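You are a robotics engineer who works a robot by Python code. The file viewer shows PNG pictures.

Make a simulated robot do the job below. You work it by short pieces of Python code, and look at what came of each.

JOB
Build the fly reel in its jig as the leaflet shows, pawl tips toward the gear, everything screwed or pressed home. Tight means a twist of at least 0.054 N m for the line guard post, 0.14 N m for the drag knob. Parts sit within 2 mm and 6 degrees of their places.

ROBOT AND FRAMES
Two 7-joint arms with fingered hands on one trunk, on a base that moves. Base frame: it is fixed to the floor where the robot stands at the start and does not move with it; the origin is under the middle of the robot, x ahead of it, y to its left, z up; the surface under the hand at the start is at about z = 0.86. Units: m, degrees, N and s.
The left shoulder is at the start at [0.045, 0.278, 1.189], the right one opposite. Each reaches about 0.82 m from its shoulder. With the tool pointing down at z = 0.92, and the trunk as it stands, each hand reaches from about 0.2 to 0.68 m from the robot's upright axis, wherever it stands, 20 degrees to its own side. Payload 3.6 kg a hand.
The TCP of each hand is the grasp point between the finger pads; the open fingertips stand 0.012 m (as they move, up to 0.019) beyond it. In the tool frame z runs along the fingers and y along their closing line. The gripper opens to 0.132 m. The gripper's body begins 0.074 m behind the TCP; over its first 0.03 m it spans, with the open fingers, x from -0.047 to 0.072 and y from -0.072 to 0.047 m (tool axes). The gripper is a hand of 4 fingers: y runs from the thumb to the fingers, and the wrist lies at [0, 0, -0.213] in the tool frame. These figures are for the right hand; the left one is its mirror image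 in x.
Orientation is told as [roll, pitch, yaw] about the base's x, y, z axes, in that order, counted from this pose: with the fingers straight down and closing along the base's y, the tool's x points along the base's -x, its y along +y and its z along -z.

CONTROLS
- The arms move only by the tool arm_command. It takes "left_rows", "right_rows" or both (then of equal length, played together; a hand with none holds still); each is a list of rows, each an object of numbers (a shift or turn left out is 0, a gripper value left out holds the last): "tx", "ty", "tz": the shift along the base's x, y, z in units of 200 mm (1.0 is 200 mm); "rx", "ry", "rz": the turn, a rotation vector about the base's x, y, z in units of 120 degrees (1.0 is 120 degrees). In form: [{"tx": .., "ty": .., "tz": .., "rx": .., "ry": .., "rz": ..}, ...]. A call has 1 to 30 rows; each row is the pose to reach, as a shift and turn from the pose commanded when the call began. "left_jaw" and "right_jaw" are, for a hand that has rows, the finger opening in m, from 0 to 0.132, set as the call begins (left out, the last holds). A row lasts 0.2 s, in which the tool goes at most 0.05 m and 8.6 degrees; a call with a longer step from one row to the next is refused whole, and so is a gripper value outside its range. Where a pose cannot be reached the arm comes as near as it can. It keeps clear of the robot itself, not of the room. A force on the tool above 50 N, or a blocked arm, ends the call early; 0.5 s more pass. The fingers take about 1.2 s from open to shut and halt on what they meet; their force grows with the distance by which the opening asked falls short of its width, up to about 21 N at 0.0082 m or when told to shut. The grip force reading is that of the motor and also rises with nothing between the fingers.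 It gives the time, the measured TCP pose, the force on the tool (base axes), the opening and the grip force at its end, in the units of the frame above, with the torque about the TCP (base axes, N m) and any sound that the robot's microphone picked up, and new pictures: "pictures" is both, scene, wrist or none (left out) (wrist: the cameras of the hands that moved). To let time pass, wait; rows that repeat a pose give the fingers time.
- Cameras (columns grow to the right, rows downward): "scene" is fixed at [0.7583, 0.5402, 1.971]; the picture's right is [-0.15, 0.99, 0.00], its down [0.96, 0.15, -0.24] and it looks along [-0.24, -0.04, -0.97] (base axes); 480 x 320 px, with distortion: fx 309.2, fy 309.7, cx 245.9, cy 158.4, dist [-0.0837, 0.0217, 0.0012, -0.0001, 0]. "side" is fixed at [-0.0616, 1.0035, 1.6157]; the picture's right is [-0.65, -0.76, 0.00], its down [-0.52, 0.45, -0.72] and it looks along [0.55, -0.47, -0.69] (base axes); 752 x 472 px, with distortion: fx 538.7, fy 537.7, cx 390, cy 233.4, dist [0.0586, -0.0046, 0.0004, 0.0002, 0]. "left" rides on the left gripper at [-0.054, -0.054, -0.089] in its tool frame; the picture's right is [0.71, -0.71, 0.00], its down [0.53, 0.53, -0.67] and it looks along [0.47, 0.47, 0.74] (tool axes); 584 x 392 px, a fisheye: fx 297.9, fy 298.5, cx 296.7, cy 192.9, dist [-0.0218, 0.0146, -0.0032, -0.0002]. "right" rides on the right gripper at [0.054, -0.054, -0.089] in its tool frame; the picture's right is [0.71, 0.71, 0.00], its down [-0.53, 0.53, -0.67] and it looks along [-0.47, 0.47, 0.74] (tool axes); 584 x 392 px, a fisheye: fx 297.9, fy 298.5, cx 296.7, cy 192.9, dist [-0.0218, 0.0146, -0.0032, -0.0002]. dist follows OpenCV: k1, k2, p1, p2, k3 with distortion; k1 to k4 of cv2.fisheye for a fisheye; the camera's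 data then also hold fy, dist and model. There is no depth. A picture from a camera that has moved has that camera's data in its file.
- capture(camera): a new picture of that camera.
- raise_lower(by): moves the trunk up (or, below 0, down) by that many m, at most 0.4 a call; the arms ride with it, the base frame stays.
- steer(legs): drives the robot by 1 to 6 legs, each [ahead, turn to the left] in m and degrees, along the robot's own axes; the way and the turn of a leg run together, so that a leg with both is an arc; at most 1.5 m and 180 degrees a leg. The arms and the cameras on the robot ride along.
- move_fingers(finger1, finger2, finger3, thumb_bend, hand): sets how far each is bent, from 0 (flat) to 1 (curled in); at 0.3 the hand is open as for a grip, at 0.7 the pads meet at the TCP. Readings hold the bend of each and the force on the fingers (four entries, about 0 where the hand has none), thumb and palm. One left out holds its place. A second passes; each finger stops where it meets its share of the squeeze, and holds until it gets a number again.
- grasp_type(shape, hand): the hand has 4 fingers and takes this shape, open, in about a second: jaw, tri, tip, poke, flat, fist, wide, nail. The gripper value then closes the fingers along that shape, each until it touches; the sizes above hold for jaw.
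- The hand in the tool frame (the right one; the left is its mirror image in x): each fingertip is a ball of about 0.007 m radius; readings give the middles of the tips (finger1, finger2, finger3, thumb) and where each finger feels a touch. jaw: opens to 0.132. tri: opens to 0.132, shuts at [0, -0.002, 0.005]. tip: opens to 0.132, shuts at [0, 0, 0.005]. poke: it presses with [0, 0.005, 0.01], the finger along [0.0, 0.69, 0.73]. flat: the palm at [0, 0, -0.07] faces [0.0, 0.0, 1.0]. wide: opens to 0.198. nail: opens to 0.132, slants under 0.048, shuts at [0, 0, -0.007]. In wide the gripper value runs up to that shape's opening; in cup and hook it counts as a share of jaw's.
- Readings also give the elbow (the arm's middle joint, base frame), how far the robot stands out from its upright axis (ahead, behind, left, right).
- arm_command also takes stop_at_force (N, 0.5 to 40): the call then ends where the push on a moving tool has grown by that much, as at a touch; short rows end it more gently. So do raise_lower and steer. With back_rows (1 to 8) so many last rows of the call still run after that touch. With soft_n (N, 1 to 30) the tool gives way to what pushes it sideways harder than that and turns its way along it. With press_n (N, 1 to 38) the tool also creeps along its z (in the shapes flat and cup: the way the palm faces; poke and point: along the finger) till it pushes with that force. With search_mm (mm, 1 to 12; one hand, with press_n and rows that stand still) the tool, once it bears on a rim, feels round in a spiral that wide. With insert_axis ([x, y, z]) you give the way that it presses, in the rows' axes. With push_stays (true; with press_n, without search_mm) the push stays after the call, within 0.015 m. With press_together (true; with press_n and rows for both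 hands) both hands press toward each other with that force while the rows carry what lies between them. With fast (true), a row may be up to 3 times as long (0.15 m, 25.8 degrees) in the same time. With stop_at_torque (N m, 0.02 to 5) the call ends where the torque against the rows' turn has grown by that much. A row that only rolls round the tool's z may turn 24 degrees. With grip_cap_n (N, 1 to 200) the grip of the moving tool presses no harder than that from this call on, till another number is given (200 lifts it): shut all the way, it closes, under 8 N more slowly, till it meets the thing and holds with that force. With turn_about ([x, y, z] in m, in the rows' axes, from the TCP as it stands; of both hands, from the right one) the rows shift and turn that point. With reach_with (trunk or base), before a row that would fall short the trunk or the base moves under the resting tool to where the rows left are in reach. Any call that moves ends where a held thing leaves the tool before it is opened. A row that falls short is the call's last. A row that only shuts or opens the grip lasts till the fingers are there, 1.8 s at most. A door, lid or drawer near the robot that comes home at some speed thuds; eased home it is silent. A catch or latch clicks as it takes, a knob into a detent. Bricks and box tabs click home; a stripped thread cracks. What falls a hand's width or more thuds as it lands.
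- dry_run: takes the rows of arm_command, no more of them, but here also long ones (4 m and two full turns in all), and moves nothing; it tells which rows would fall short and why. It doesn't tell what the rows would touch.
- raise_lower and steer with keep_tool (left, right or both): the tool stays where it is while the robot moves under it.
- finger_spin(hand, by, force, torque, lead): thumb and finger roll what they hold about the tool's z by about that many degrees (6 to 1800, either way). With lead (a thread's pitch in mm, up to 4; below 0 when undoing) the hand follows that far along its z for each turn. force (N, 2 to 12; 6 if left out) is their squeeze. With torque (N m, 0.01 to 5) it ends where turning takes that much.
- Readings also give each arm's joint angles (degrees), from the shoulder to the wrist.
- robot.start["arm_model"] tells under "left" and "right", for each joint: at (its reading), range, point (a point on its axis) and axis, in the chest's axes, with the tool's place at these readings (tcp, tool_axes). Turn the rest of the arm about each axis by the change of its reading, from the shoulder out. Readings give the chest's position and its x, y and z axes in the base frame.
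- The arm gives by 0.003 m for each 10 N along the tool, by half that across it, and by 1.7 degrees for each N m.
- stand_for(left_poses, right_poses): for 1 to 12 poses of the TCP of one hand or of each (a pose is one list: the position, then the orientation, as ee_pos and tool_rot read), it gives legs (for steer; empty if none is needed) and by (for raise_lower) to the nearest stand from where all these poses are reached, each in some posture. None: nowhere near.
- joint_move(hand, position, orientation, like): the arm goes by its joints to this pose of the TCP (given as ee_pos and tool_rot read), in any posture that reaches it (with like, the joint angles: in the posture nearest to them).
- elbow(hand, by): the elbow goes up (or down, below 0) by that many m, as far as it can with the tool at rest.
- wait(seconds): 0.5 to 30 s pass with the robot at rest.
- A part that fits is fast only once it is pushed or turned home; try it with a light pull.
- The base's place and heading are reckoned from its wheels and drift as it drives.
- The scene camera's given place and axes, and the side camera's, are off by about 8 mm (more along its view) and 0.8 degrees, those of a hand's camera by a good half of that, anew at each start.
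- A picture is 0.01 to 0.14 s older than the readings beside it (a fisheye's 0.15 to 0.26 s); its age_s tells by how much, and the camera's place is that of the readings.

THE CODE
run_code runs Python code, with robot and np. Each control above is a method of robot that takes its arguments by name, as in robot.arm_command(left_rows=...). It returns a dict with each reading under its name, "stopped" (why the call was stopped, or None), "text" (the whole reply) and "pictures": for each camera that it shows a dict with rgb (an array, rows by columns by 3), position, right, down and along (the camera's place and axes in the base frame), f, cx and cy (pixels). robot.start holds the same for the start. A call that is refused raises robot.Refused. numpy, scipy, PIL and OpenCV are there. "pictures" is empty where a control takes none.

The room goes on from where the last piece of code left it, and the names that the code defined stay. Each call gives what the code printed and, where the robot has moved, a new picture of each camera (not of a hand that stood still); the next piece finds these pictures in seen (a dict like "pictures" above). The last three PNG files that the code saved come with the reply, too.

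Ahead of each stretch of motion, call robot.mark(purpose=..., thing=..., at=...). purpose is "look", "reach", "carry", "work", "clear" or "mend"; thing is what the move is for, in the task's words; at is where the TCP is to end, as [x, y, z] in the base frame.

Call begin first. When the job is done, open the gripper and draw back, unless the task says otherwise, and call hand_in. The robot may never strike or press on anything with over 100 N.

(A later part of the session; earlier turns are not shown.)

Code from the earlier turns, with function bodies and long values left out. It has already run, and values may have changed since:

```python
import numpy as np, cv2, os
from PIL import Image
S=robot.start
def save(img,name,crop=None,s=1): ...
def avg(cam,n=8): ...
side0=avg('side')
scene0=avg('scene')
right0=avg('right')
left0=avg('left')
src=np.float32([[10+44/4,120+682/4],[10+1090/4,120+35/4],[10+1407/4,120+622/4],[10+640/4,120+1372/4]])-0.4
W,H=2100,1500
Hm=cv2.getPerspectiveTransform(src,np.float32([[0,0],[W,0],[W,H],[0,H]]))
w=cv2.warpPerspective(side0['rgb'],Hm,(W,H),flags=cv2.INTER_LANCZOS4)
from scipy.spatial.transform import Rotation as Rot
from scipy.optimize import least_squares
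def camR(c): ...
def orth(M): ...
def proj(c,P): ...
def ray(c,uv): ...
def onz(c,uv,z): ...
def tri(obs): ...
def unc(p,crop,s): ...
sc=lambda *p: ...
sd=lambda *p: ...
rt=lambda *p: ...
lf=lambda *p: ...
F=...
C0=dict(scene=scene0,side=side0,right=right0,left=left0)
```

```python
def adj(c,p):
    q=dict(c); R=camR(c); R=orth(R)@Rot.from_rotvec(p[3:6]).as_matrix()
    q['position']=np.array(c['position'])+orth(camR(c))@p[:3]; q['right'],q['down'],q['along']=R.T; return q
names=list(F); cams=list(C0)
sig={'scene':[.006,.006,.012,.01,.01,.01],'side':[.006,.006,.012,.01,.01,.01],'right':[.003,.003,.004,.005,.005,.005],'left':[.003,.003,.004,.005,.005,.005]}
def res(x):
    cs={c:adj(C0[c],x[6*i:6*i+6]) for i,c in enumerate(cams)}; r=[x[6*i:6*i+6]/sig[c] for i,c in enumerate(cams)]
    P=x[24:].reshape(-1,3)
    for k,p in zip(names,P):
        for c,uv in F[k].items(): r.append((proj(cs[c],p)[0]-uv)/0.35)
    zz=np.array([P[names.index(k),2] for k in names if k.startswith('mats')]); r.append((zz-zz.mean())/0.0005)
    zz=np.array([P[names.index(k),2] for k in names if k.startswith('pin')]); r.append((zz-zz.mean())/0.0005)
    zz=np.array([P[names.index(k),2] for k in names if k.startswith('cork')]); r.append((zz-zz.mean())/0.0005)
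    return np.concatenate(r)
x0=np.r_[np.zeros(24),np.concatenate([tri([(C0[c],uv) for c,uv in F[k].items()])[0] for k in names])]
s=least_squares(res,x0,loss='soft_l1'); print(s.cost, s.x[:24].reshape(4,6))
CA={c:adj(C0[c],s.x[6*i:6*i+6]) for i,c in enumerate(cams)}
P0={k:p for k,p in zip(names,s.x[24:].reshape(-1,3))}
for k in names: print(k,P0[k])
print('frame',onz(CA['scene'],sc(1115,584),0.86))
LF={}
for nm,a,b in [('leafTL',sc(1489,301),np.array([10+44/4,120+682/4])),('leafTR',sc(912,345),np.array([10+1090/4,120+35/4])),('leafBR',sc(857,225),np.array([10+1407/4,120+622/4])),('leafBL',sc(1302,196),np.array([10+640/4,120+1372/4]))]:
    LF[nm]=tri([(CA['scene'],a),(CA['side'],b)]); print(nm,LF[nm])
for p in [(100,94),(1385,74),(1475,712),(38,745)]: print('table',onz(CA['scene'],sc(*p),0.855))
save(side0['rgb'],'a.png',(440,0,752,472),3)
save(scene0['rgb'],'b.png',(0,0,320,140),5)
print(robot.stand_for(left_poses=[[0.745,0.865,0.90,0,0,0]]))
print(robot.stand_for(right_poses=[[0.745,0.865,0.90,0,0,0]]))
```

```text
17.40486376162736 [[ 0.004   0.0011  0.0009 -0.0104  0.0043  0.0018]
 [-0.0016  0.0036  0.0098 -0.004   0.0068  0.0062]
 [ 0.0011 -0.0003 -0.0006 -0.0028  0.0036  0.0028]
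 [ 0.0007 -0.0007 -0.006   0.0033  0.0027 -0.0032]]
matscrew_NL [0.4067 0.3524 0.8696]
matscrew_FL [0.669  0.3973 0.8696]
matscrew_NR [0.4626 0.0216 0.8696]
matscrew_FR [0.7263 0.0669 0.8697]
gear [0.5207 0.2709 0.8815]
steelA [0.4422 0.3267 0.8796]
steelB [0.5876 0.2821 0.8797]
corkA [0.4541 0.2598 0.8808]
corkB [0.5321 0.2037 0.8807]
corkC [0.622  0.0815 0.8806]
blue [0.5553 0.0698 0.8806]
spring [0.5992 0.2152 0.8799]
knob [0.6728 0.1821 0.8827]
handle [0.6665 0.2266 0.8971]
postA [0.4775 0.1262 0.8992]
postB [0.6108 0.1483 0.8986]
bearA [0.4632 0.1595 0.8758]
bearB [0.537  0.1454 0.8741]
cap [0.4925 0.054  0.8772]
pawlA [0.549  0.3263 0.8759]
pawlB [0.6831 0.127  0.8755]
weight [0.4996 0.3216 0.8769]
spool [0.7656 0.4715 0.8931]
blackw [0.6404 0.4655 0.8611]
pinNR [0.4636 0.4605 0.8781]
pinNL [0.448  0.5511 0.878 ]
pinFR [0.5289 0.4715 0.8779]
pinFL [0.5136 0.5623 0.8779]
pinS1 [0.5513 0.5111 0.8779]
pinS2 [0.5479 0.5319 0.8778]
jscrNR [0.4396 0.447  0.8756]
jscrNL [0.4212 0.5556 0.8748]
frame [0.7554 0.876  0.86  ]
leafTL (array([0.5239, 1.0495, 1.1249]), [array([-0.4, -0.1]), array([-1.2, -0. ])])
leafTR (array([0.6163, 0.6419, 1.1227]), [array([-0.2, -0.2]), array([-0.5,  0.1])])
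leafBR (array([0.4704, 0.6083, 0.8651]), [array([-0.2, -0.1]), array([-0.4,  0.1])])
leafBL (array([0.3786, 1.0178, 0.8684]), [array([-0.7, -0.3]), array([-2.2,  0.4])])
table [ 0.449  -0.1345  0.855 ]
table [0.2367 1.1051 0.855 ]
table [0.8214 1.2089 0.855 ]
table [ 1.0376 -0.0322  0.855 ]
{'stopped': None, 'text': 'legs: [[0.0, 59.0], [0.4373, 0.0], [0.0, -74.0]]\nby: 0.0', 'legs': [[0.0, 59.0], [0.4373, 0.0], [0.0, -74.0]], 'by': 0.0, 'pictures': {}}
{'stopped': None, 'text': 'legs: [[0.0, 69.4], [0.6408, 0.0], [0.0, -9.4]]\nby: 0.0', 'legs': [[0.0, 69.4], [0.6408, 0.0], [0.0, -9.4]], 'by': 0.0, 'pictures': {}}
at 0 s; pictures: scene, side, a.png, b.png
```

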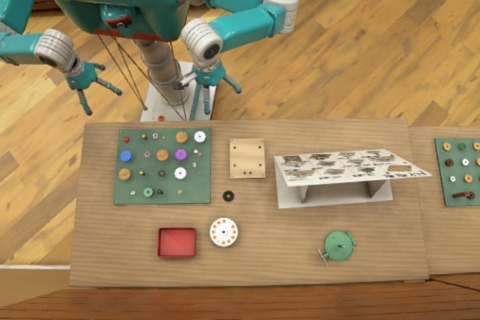

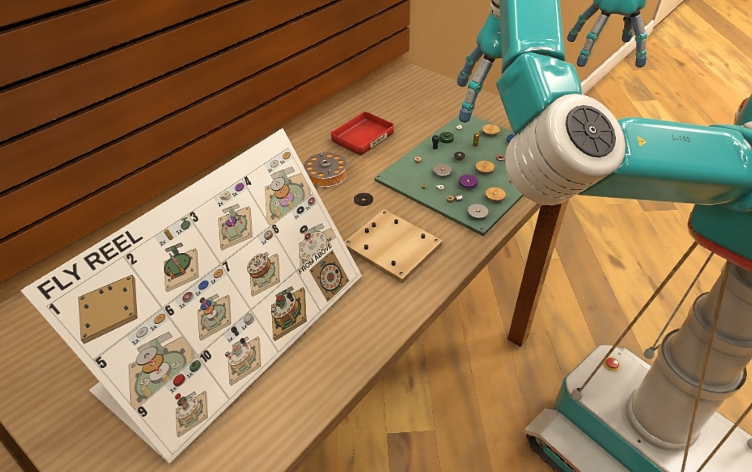

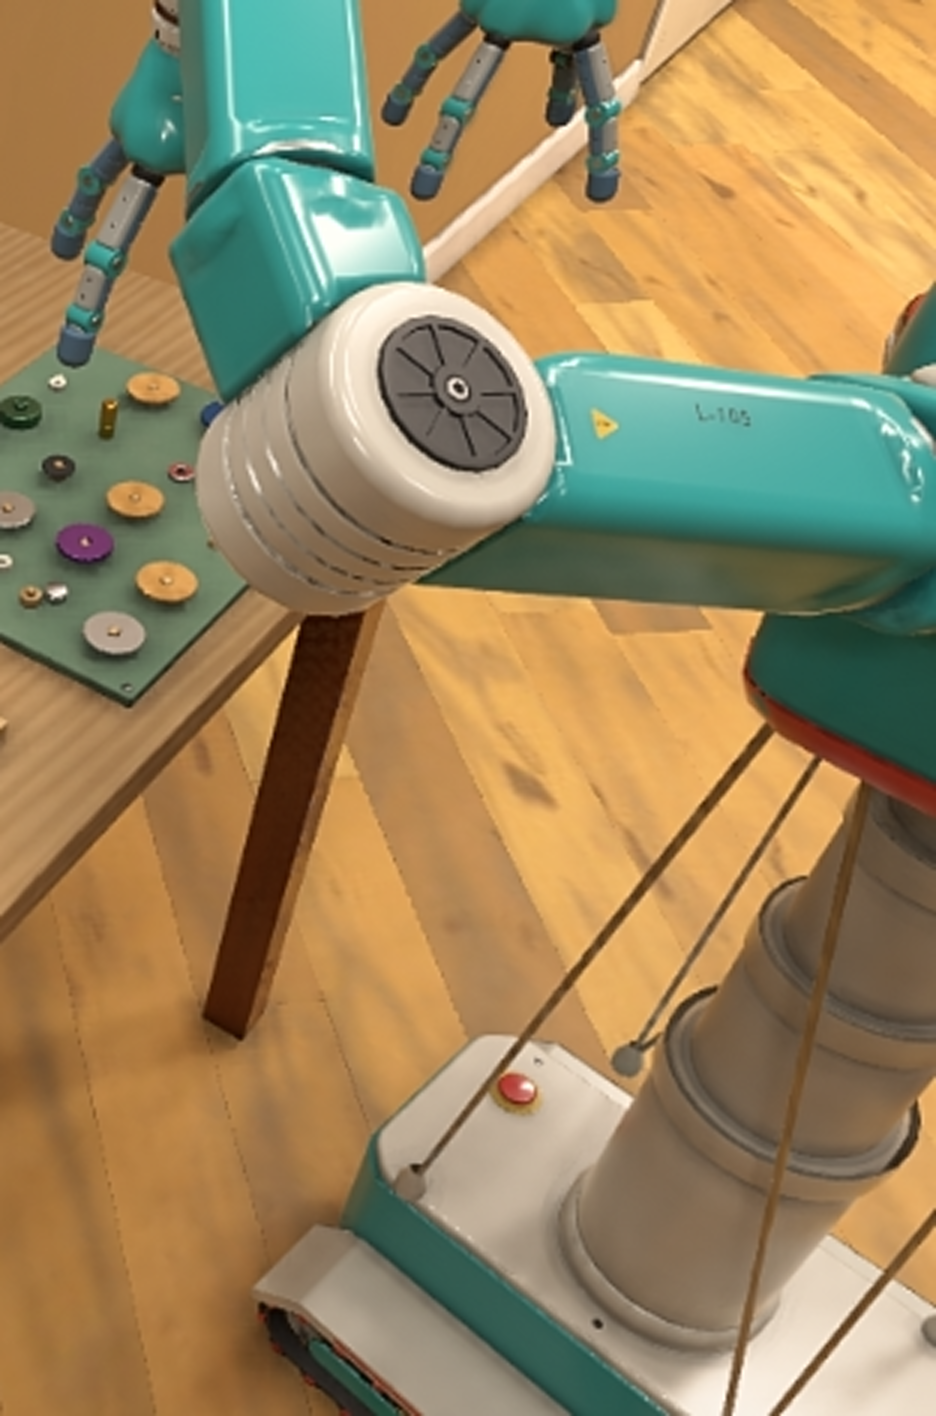

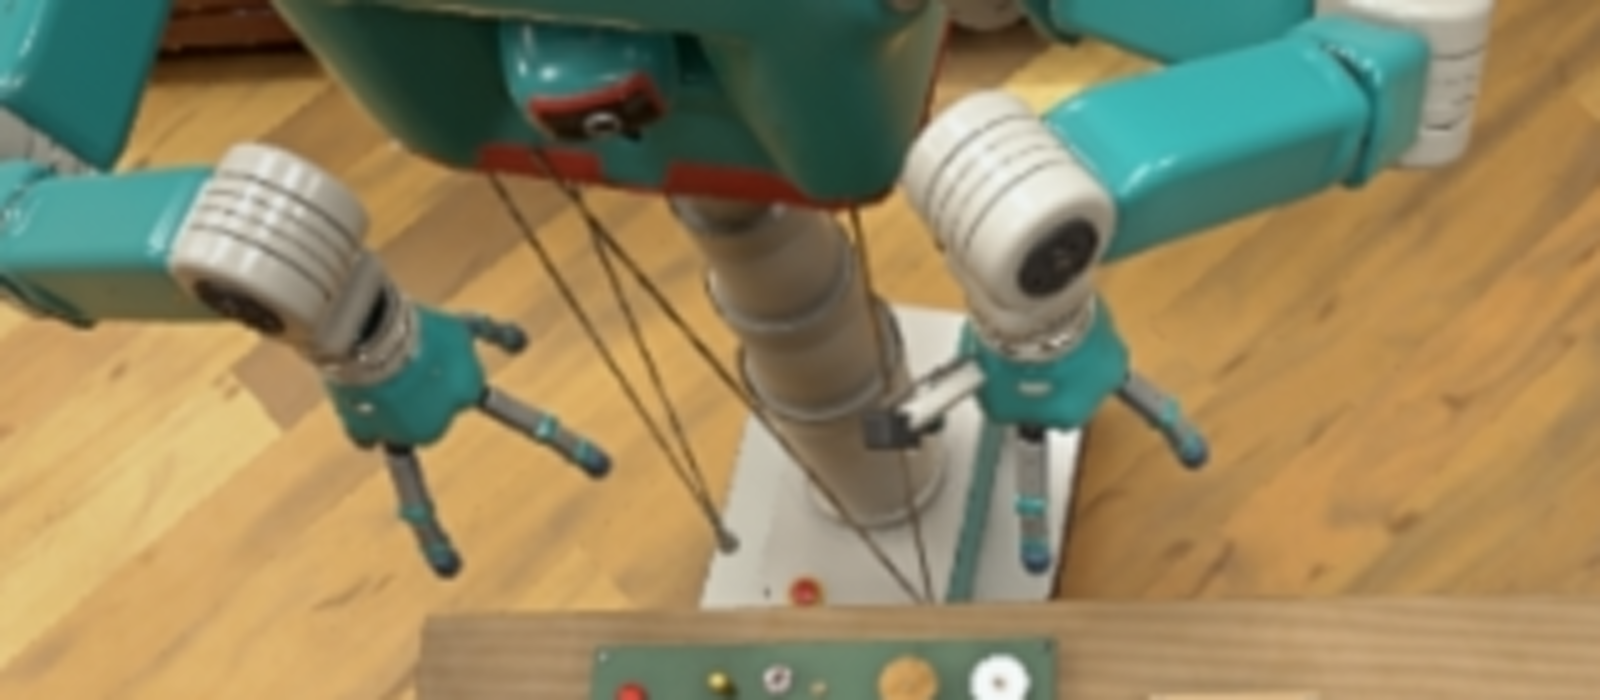

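```python
TA=np.radians(9.72); TO=np.array([0.449,-0.1345]); eu=np.array([np.cos(TA),np.sin(TA)]); ev=np.array([-np.sin(TA),np.cos(TA)])
def uv(p): d=np.asarray(p)[:2]-TO; return np.r_[d@eu,d@ev,np.asarray(p)[2:]]
def xy(q): return np.r_[TO+q[0]*eu+q[1]*ev,q[2:]]
for k in ['cap','steelA','corkC','pawlB','spool','blackw','pinNR','pinNL','pinFR','pinFL','pinS1','pinS2']: print(k,uv(P0[k]))
for k in LF: print(k,uv(LF[k][0]))
fr=onz(CA['scene'],sc(1115,584),0.867); print('frame',fr,uv(fr),'start',uv([0,0,0]))
print('foot',uv(onz(CA['scene'],sc(1033,596),0.885)),uv(onz(CA['scene'],sc(1070,662),0.885)))
def segd(a,b,c,d):
    t=np.linspace(0,1,60)[:,None]; A=a+(b-a)*t; B=c+(d-c)*t
    return np.linalg.norm(A[:,None]-B[None],axis=2).min()
L1,L2=0.313,0.29
TR,TL,BR=[uv(LF[k][0]) for k in ('leafTR','leafTL','leafBR')]
for ax,hd,up in [((-0.21,0.68),66,0.12),((-0.21,0.72),68,0.12),((-0.21,0.72),68,0.17),((-0.2,0.72),68,0.2),((-0.21,0.72),80,0.17)]:
    h=np.radians(hd); sh=np.array([ax[0]+0.045*np.cos(h)+0.278*np.sin(h),ax[1]+0.045*np.sin(h)-0.278*np.cos(h),1.189+up])
    w=np.r_[uv(fr)[:2],0.90+0.213]; d=np.linalg.norm(w-sh); n=(w-sh)/d
    a=(L1**2-L2**2+d*d)/(2*d); rr=np.sqrt(max(L1**2-a*a,0)); e1=np.cross(n,[0,0,1]); e1/=np.linalg.norm(e1); e2=np.cross(e1,n)
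    out=[]
    for ang in (-45,-20,0,20,45,90):
        el=sh+a*n+rr*(np.cos(np.radians(ang))*e1+np.sin(np.radians(ang))*e2)
        out.append(round(min(segd(el,w,TR,TL),segd(el,w,TR,BR),segd(sh,el,TR,TL)),3))
    print(ax,hd,up,'d',round(d,3),out)
```

```text
cap [0.0747 0.1785 0.8772]
steelA [0.0712 0.4557 0.8796]
corkC [0.207  0.1836 0.8806]
pawlB [0.2749 0.2183 0.8755]
spool [0.4144 0.5439 0.8931]
blackw [0.2899 0.5591 0.8611]
pinNR [0.1148 0.584  0.8781]
pinNL [0.1148 0.6759 0.878 ]
pinFR [0.1811 0.5838 0.8779]
pinFL [0.1813 0.6759 0.8779]
pinS1 [0.2098 0.6191 0.8779]
pinS2 [0.21   0.6402 0.8778]
leafTL [0.2738 1.1543 1.1249]
leafTR [0.2959 0.737  1.1227]
leafBR [0.1465 0.7285 0.8651]
leafBL [0.1251 1.1477 0.8684]
frame [0.7555 0.8739 0.867 ] [0.4723 0.9422 0.867 ] start [-0.4198  0.2084  0.    ]
foot [0.4793 0.8653 0.885 ] [0.5344 0.8936 0.885 ]
(-0.21, 0.68) 66 0.12 d 0.564 [np.float64(0.026), np.float64(0.067), np.float64(0.097), np.float64(0.121), np.float64(0.136), np.float64(0.132)]
(-0.21, 0.72) 68 0.12 d 0.534 [np.float64(0.027), np.float64(0.07), np.float64(0.106), np.float64(0.136), np.float64(0.152), np.float64(0.147)]
(-0.21, 0.72) 68 0.17 d 0.555 [np.float64(0.032), np.float64(0.078), np.float64(0.113), np.float64(0.137), np.float64(0.151), np.float64(0.147)]
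(-0.2, 0.72) 68 0.2 d 0.562 [np.float64(0.052), np.float64(0.092), np.float64(0.122), np.float64(0.142), np.float64(0.154), np.float64(0.15)]
(-0.21, 0.72) 80 0.17 d 0.522 [np.float64(0.014), np.float64(0.074), np.float64(0.119), np.float64(0.149), np.float64(0.164), np.float64(0.161)]
at 0 s; pictures: none, as the robot has not moved
```

```python
R0=np.diag([-1.,1.,-1.])
def RR(rpy): return Rot.from_euler('xyz',rpy,degrees=True).as_matrix()@R0
def rpy(R): return Rot.from_matrix(R@R0).as_euler('xyz',degrees=True)
def brief(r,h='right'):
    ks=['time','stopped',h+'_ee_pos',h+'_tool_rot',h+'_contact_force',h+'_ft_torque',h+'_finger_gap',h+'_finger_force']
    print(' | '.join(str(r.get(k)) for k in ks))
robot.mark(purpose='reach',thing='reel frame',at=[0.755,0.874,0.90])
r=robot.raise_lower(by=0.13); print(r['text'])
r=robot.steer(legs=[[0,77.0],[0.544,0]]); print(r['text'])
```

```text
time: 2.1
left_ee_pos: [0.3841, 0.396, 1.3153]
left_tool_rot: [0.1, 0.1, 0.0]
left_contact_force: [-0.2, -0.7, -0.7]
left_ft_torque: [0.02, 0.0, -0.02]
left_finger_gap: 0.1321
left_finger_force: 0.0
left_shape: jaw
left_bend: [0.3, 0.3, 0.3, 0.3]
left_finger forces: [0.0, 0.0, 0.0, 0.1, 0.0, 0.0]
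left_fingertips: [[-0.0733, -0.0007, 0.0046], [0.0005, 0.0725, 0.0056], [0.0723, 0.0004, 0.005], [-0.0005, -0.0729, 0.0058]]
left_joint angles: [79.6, 85.7, -44.4, 103.2, -69.7, 114.9, -47.3]
left_elbow: [0.177, 0.5493, 1.4032]
right_ee_pos: [0.4178, 0.0389, 1.2679]
right_tool_rot: [0.0, 0.2, 0.0]
right_contact_force: [0.7, -0.2, 0.2]
right_ft_torque: [0.01, -0.03, -0.02]
right_finger_gap: 0.1315
right_finger_force: 0.1
right_shape: jaw
right_bend: [0.3, 0.3, 0.3, 0.3]
right_finger forces: [0.0, 0.1, 0.1, 0.0, 0.1, 0.1]
right_fingertips: [[0.0717, 0.0003, 0.0048], [0.0001, 0.0717, 0.0058], [-0.0721, 0.0003, 0.0045], [0.0003, -0.0728, 0.0058]]
right_joint angles: [96.5, 12.1, -47.5, 73.5, 87.4, -115.0, -9.3]
right_elbow: [0.3455, -0.2132, 1.3632]
trunk travel left (down, up): [-0.58, 0.096]
robot x, y, heading: [-0.0012, -0.0019, 0.0]
stands out: [0.498, 0.25, 0.615, 0.348]
chest position: [0.0026, -0.0007, 1.3024]
chest axes: [[1.0, 0.0, -0.0033], [0.0, 1.0, -0.0001], [0.0033, 0.0001, 1.0]]
time: 9.2
left_ee_pos: [-0.1772, 0.9762, 1.3159]
left_tool_rot: [0.0, 0.1, 79.2]
left_contact_force: [-0.2, 0.6, -0.4]
left_ft_torque: [-0.01, -0.01, 0.03]
left_finger_gap: 0.1321
left_finger_force: 0.1
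left_shape: jaw
left_bend: [0.3, 0.3, 0.3, 0.3]
left_finger forces: [0.1, 0.0, 0.0, 0.0, 0.1, 0.0]
left_fingertips: [[-0.0733, -0.0007, 0.0046], [0.0005, 0.0725, 0.0056], [0.0723, 0.0004, 0.005], [-0.0005, -0.0729, 0.0058]]
left_joint angles: [79.7, 85.8, -44.3, 103.0, -69.6, 115.1, -47.5]
left_elbow: [-0.3689, 0.7984, 1.3983]
right_ee_pos: [0.1775, 0.9418, 1.2709]
right_tool_rot: [0.0, 0.1, 79.2]
right_contact_force: [-0.2, -0.2, -0.7]
right_ft_torque: [0.02, -0.02, -0.03]
right_finger_gap: 0.1315
right_finger_force: 0.0
right_shape: jaw
right_bend: [0.3, 0.3, 0.3, 0.3]
right_finger forces: [0.0, 0.0, 0.1, 0.1, 0.1, 0.0]
right_fingertips: [[0.0717, 0.0003, 0.0048], [0.0001, 0.0717, 0.0058], [-0.0721, 0.0003, 0.0045], [0.0003, -0.0728, 0.0058]]
right_joint angles: [96.7, 12.0, -47.4, 73.3, 87.4, -115.1, -9.2]
right_elbow: [0.4124, 0.8232, 1.3667]
trunk travel left (down, up): [-0.58, 0.095]
robot x, y, heading: [0.1398, 0.5208, 79.3]
stands out: [0.498, 0.25, 0.615, 0.349]
chest position: [0.1421, 0.5267, 1.3022]
chest axes: [[0.1869, 0.9824, -0.0039], [-0.9824, 0.1869, 0.0], [0.0007, 0.0039, 1.0]]
at 9 s; pictures: scene, right, left, side
```

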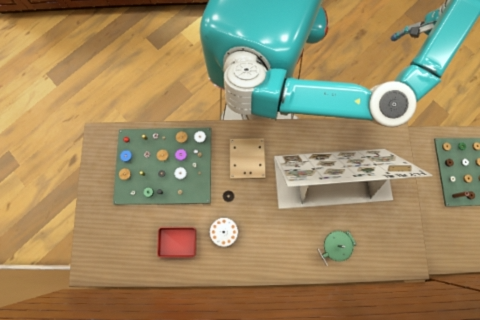

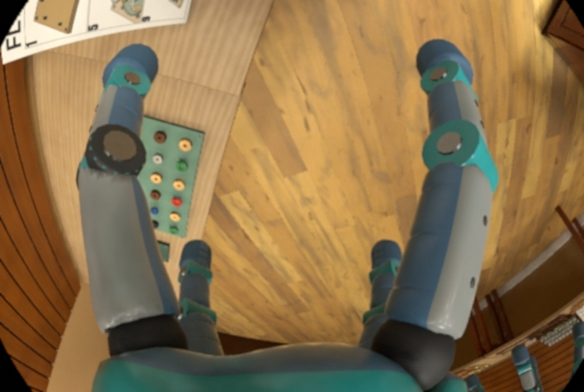

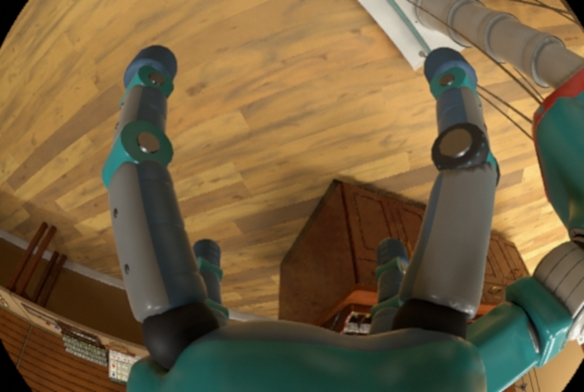

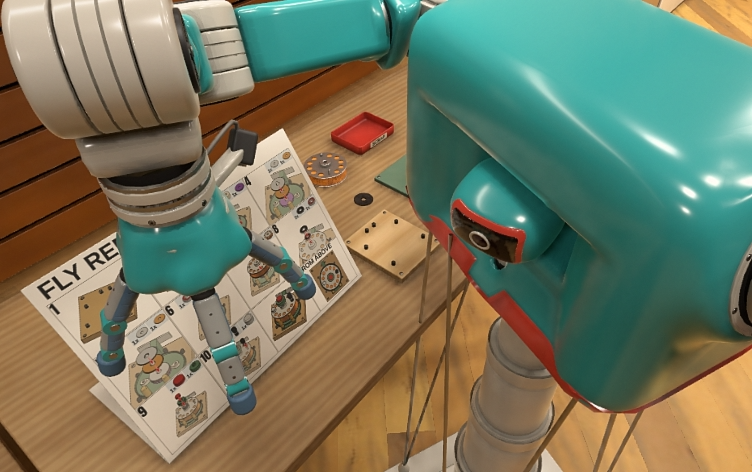

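```python
from scipy.interpolate import PchipInterpolator
CMD={'right':[np.array(r['right_ee_pos']),RR([0,0.1,79.25])],'left':[np.array(r['left_ee_pos']),RR([0,0.1,79.25])]}
CMD['right'][0][2]=1.2697
LAST={'r':r}; LOG=[]
def plan(h,wps,vmax=0.04,wmax=7.8,nmin=2,hold=0):
    """wps: list of (pos, rpy); smooth rows from the commanded pose"""
    p0,Rc=CMD[h]; e0=rpy(Rc)
    Pn=np.array([p0]+[np.asarray(w[0],float) for w in wps]); E=[e0]
    for w in wps:
        e=np.array([0,0,w[1]] if np.isscalar(w[1]) else w[1],float)
        E.append(e)
    E=np.array(E)
    E[0,2]+=360*np.round((CMD.get(h+'yaw',E[0,2])-E[0,2])/360)
    seg=np.maximum(np.linalg.norm(np.diff(Pn,axis=0),axis=1)/vmax,np.linalg.norm(np.diff(E,axis=0),axis=1)/wmax)+1e-4
    T=np.r_[0,np.cumsum(seg)]; f=PchipInterpolator(T,np.c_[Pn,E])
    tt=np.linspace(0,T[-1],600); Y=f(tt)
    ds=np.maximum(np.linalg.norm(np.diff(Y[:,:3],axis=0),axis=1)/vmax,np.linalg.norm(np.diff(Y[:,3:],axis=0),axis=1)/wmax)+1e-9
    Sx=np.r_[0,np.cumsum(ds)]; L=Sx[-1]
    n=max(nmin,int(np.ceil(L+1.2)))
    w=np.ones(n)
    if n>=4: w[0]=0.55; w[-1]=0.4; w[-2]=0.85
    elif n>=2: w[-1]=0.6
    s_=np.cumsum(w)/w.sum()*L
    Z=f(np.interp(s_,Sx,tt)); rows=[]; prev=np.zeros(3)
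    for z in list(Z)+[Z[-1]]*hold:
        d=(z[:3]-p0)/0.2; rv=Rot.from_matrix(RR(z[3:])@Rc.T).as_rotvec(degrees=True)
        a=np.linalg.norm(rv)
        if a>1e-6:
            alt=rv*(1-360/a)
            if np.linalg.norm(alt-prev)<np.linalg.norm(rv-prev): rv=alt
        prev=rv
        rows.append(dict(tx=d[0],ty=d[1],tz=d[2],rx=rv[0]/120,ry=rv[1]/120,rz=rv[2]/120))
    rows=[{k:float(v) for k,v in x.items()} for x in rows]
    return rows,Pn[-1],E[-1]
def go(wps,h='right',jaw=None,vmax=0.04,wmax=7.8,nmin=2,hold=0,dry=False,quiet=False,**kw):
    rows,pe,ee=plan(h,wps,vmax,wmax,nmin,hold)
    if dry:
        d=robot.dry_run(**{h+'_rows':rows}); print(len(rows),d['text']); return d
    a={h+'_rows':rows}
    if jaw is not None: a[h+'_jaw']=float(jaw)
    r=robot.arm_command(**a,**kw); LAST['r']=r
    CMD[h]=[pe.copy(),RR(ee)]; CMD[h+'yaw']=ee[2]
    if r['stopped'] or 'press_n' in kw:
        CMD[h][0]=np.array(r[h+'_ee_pos'])
    LOG.append((h,pe.copy(),ee.copy(),r))
    if not quiet:
        brief(r,h); print('   meas-cmd mm',np.round((np.array(r[h+'_ee_pos'])-pe)*1000,1),'elbow',r[h+'_elbow'],'q',r[h+'_joint angles'])
        extra=[l for l in r['text'].split('\n') if not l.startswith(('left_','right_','time','trunk travel','robot x','stands out','chest'))]
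        if extra: print('   ',extra)
    return r
PICS={}
def shot(name,h='right',n=6):
    q=avg(h,n); q['cmd']=(CMD[h][0].copy(),CMD[h][1].copy()); r=LAST['r']
    q['ee']=np.array(r[h+'_ee_pos']); q['rot']=np.array(r[h+'_tool_rot']); q['tips']=np.array(r[h+'_fingertips']); q['hand']=h
    PICS[name]=q; return q
for c,ee,rot in [(right0,S['right_ee_pos'],S['right_tool_rot']),(seen['right'],r['right_ee_pos'],r['right_tool_rot'])]:
    Rt=RR(rot); print(Rt.T@(c['position']-ee), (Rt.T@camR(c)).T.ravel())
W1=[(xy([0.07,1.02,1.19]),0),(xy([0.175,0.93,1.115]),-65)]
go(W1,dry=True)
```

```text
[ 0.0528 -0.055  -0.0883] [ 0.7074  0.7069  0.0006 -0.5247  0.5256 -0.6695 -0.4735  0.4733  0.7429]
[ 0.0533 -0.0533 -0.0879] [ 0.7065  0.7075 -0.001  -0.5266  0.525  -0.6686 -0.4727  0.4729  0.7436]
20 every row is in reach
right fingertips at the last pose, as now bent (base frame): [[0.435, 0.876, 1.111], [0.53, 0.841, 1.111], [0.495, 0.745, 1.112], [0.399, 0.78, 1.111]]
at 9 s; pictures: scene, side
```

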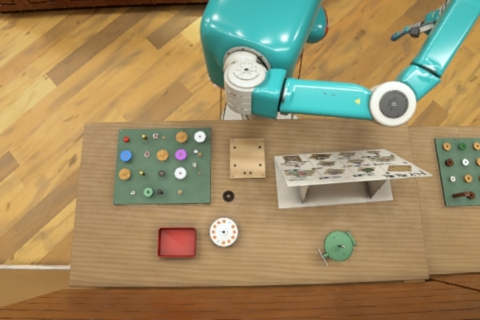

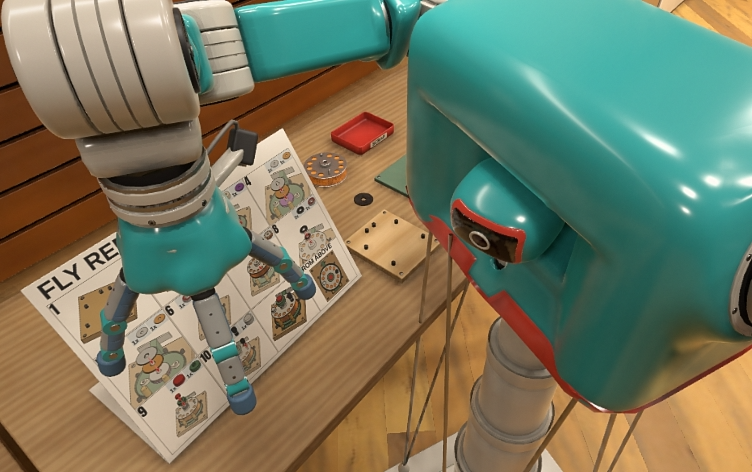

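```python
q=shot('drv')
im=cv2.resize(q['rgb'],None,fx=3,fy=3,interpolation=cv2.INTER_CUBIC)
def draw(im,c,P,s,crop=(0,0),col=(255,0,0),rad=4):
    for p in proj(c,P):
        x,y=(p-np.array(crop[:2])+0.5)*s-0.5
        cv2.circle(im,(int(round(x*16)),int(round(y*16))),rad*16,col,1,cv2.LINE_AA,4)
draw(im,q,[LF[k][0] for k in LF],3)
draw(im,q,[xy([0,v,0.858]) for v in np.arange(1.0,1.26,0.02)],3,col=(0,0,255))
Image.fromarray(im[:600,:1100]).save('a.png')
```

```text
at 9 s; pictures: a.png
```

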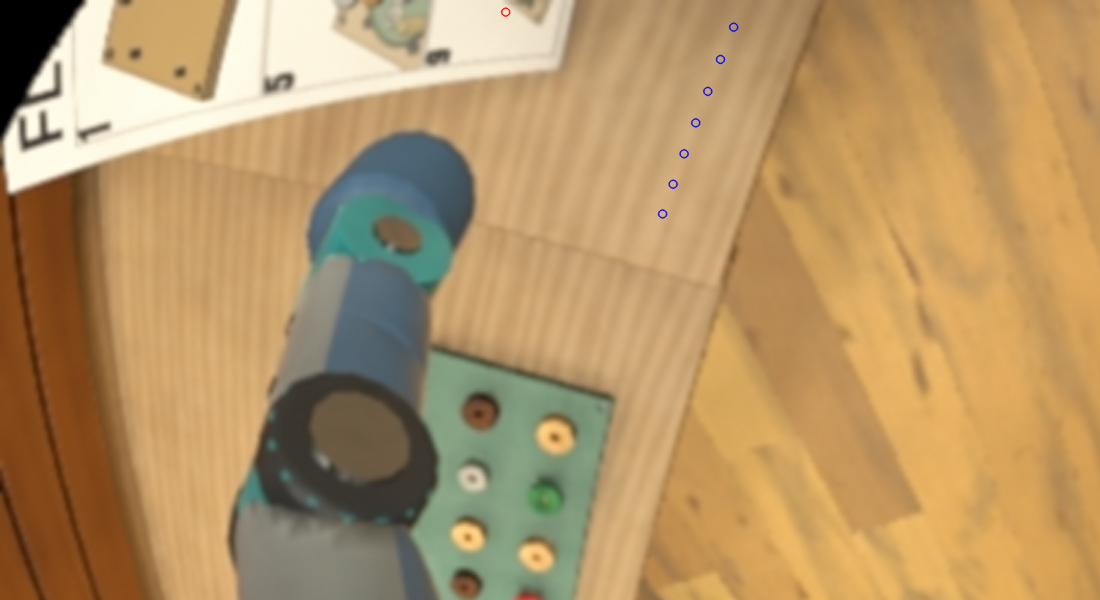

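```python
u3=lambda *p: unc(p,(0,0),3)
def tw(D,P): # world(start frame) -> reported frame
    P=np.atleast_2d(np.asarray(P,float)).copy(); c,s_=np.cos(D[2]),np.sin(D[2]); piv=np.array([0.14,0.52])
    d=P[:,:2]-piv; P[:,:2]=piv+np.c_[c*d[:,0]-s_*d[:,1],s_*d[:,0]+c*d[:,1]]+D[:2]; return P
qa=adj(q,s.x[12:18]); sd1=dict(CA['side'])
save(seen['side']['rgb'],'a.png',(60,100,340,430),4)
def res2(D):
    r=[proj(qa,tw(D,LF['leafTL'][0]))[0]-u3(10,193),proj(qa,tw(D,LF['leafBL'][0]))[0]-u3(560,68)]
    a,b=tw(D,[xy([0,0.9,0.858]),xy([0,1.3,0.858])]); n=np.cross(a-qa['position'],b-qa['position']); n/=np.linalg.norm(n)
    r.append(ray(qa,[u3(818,5),u3(722,283)])@n*298)
    for tip,px in [(1,(243,405)),(2,(110,368)),(0,(310,291))]:
        pass
    return np.concatenate(r)
s2=least_squares(res2,np.zeros(3)); D=s2.x; print(D[:2],np.degrees(D[2]),s2.fun)
tipsw=q['ee']+q['tips']@RR(q['rot']).T
print(tipsw)
def twi(D,P):
    P=np.atleast_2d(np.asarray(P,float)).copy(); c,s_=np.cos(-D[2]),np.sin(-D[2]); piv=np.array([0.14,0.52])
    d=P[:,:2]-piv-D[:2]; P[:,:2]=piv+np.c_[c*d[:,0]-s_*d[:,1],s_*d[:,0]+c*d[:,1]]; return P
print(proj(CA['side'],twi(D,tipsw)), proj(CA['side'],tipsw))
print('robot in table coords',uv(twi(D,[0.1398,0.5208,0])[0]))
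```

```text
[-0.0151  0.0003] 3.763703989127092 [ 0.9792 -0.2127 -0.1206  0.152  -0.5436 -0.1911]
[[0.1638 0.8714 1.2662]
 [0.107  0.9551 1.2651]
 [0.1907 1.0127 1.2663]
 [0.249  0.9279 1.2651]]
[[303.7046 292.2142]
 [240.3903 402.2316]
 [112.9067 362.6668]
 [194.9145 263.4184]] [[328.1065 323.1904]
 [275.0831 449.7883]
 [131.6724 413.8228]
 [208.3669 297.4408]]
robot in table coords [-0.1794  0.6943  0.    ]
at 9 s; pictures: a.png
```

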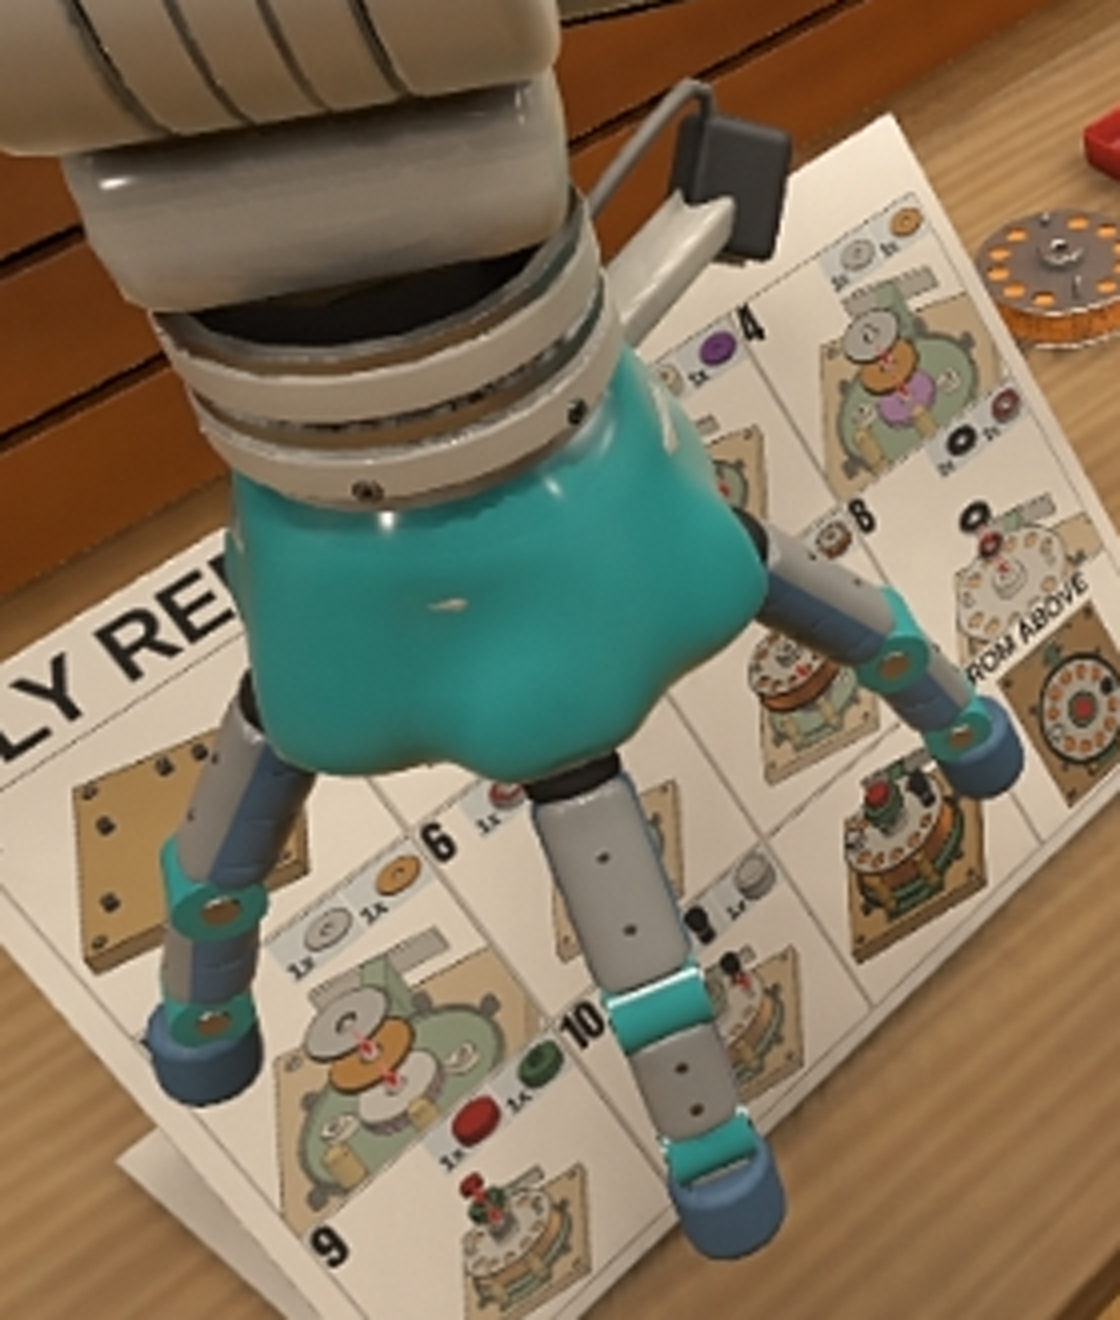

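```python
def T(u,v,z): return tw(D,xy([u,v,z]))[0]
def Ti(p): return uv(twi(D,p)[0])
YT=np.degrees(TA+D[2]); print(YT)
robot.mark(purpose='look',thing='leaflet',at=T(0.17,0.93,1.115).tolist())
r=go([(T(0.07,1.02,1.19),5),(T(0.17,0.93,1.115),-62)])
q=shot('leaf',n=10); save(q['rgb'],'a.png',None,3)
```

```text
13.483703989127093
14.3 | None | [0.4246, 0.8308, 1.1161] | [-0.1, 0.0, -62.2] | [-0.4, -0.6, 0.5] | [0.01, -0.03, -0.01] | 0.1315 | 0.1
   meas-cmd mm [-0.  -0.7  1.1] elbow [0.6772, 0.691, 1.3535] q [79.1, 66.3, -72.0, 127.5, 93.8, -85.1, 128.9]
    ["right joints allow a turn about the tool's z of: [40.0, -300.0]"]
at 14 s; pictures: scene, right, side, a.png
```

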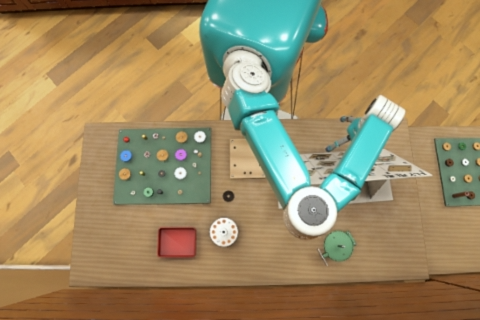

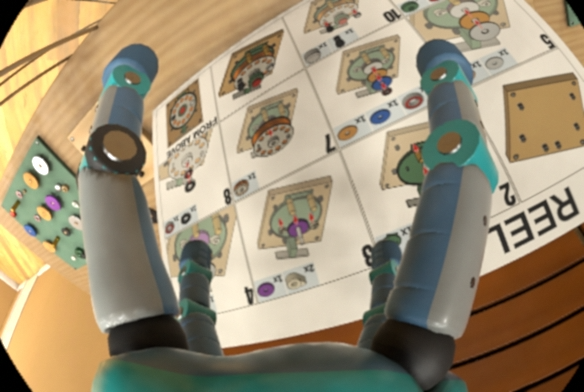

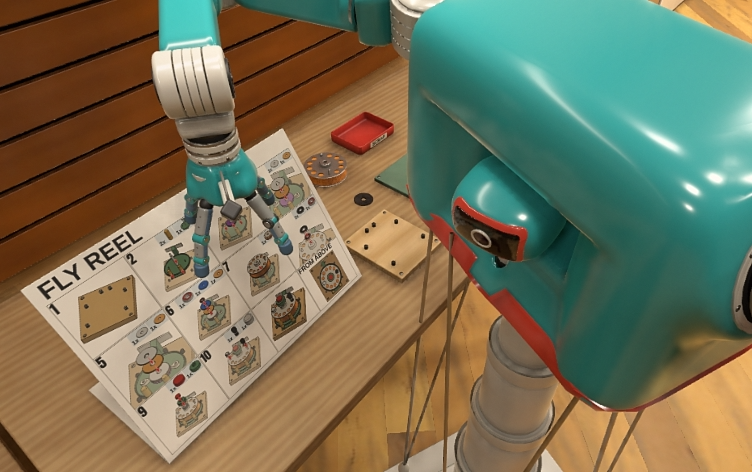

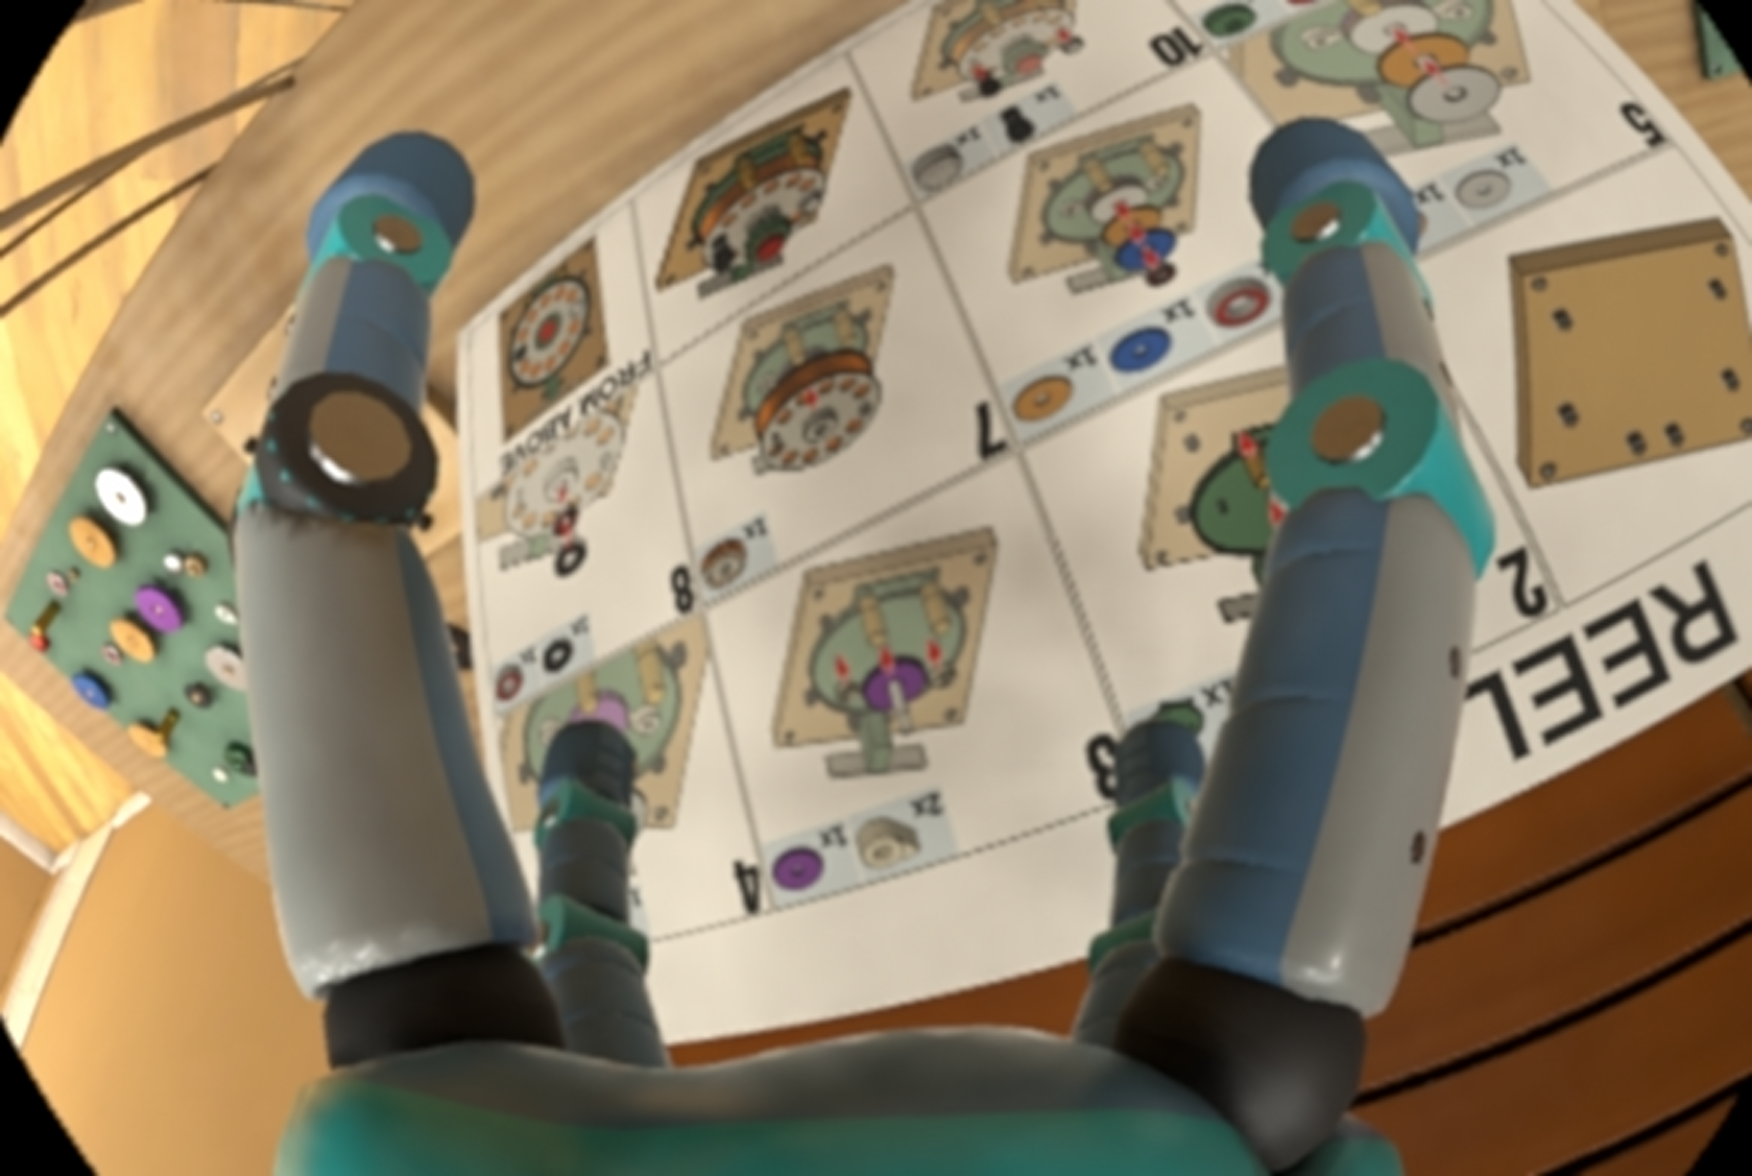

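```python
def sharpen(im,sig=1.0,k=1.2):
    f=im.astype(np.float32); return np.clip(f+k*(f-cv2.GaussianBlur(f,(0,0),sig)),0,255).astype(np.uint8)
def rl(im,sig=0.9,it=15):
    f=im.astype(np.float32)+1; e=f.copy()
    for i in range(it):
        e*=cv2.GaussianBlur(f/(cv2.GaussianBlur(e,(0,0),sig)+1e-3),(0,0),sig)
    return np.clip(e-1,0,255).astype(np.uint8)
qa=adj(q,s.x[12:18])
cs_=[tw(D,LF[k][0])[0] for k in ('leafTL','leafTR','leafBL')]
def rect(c,img,x0,x1,y0,y1,sc_=2200):
    X,Y=np.meshgrid(np.arange(x0,x1,1/sc_),np.arange(y0,y1,1.4/sc_))
    P=cs_[0]+X.reshape(-1,1)*(cs_[1]-cs_[0])+Y.reshape(-1,1)*(cs_[2]-cs_[0])
    m=proj(c,P).reshape(*X.shape,2).astype(np.float32)
    return cv2.remap(img,m[...,0],m[...,1],cv2.INTER_CUBIC)
dq=rl(q['f32'])
Image.fromarray(rect(qa,dq,0,1.02,0.08,1.0,2000)).save('a.png')
cs_w=cs_; cs_=[LF[k][0] for k in ('leafTL','leafTR','leafBL')]
a1=rect(CA['side'],side0['rgb'],0.02,0.27,0.42,0.72,4000); a2=rect(CA['side'],side0['rgb'],0.73,0.98,0.12,0.42,4000)
Image.fromarray(np.hstack([a1,a2[:a1.shape[0]]])).save('b.png')
```

```text
at 14 s; pictures: b.png
```

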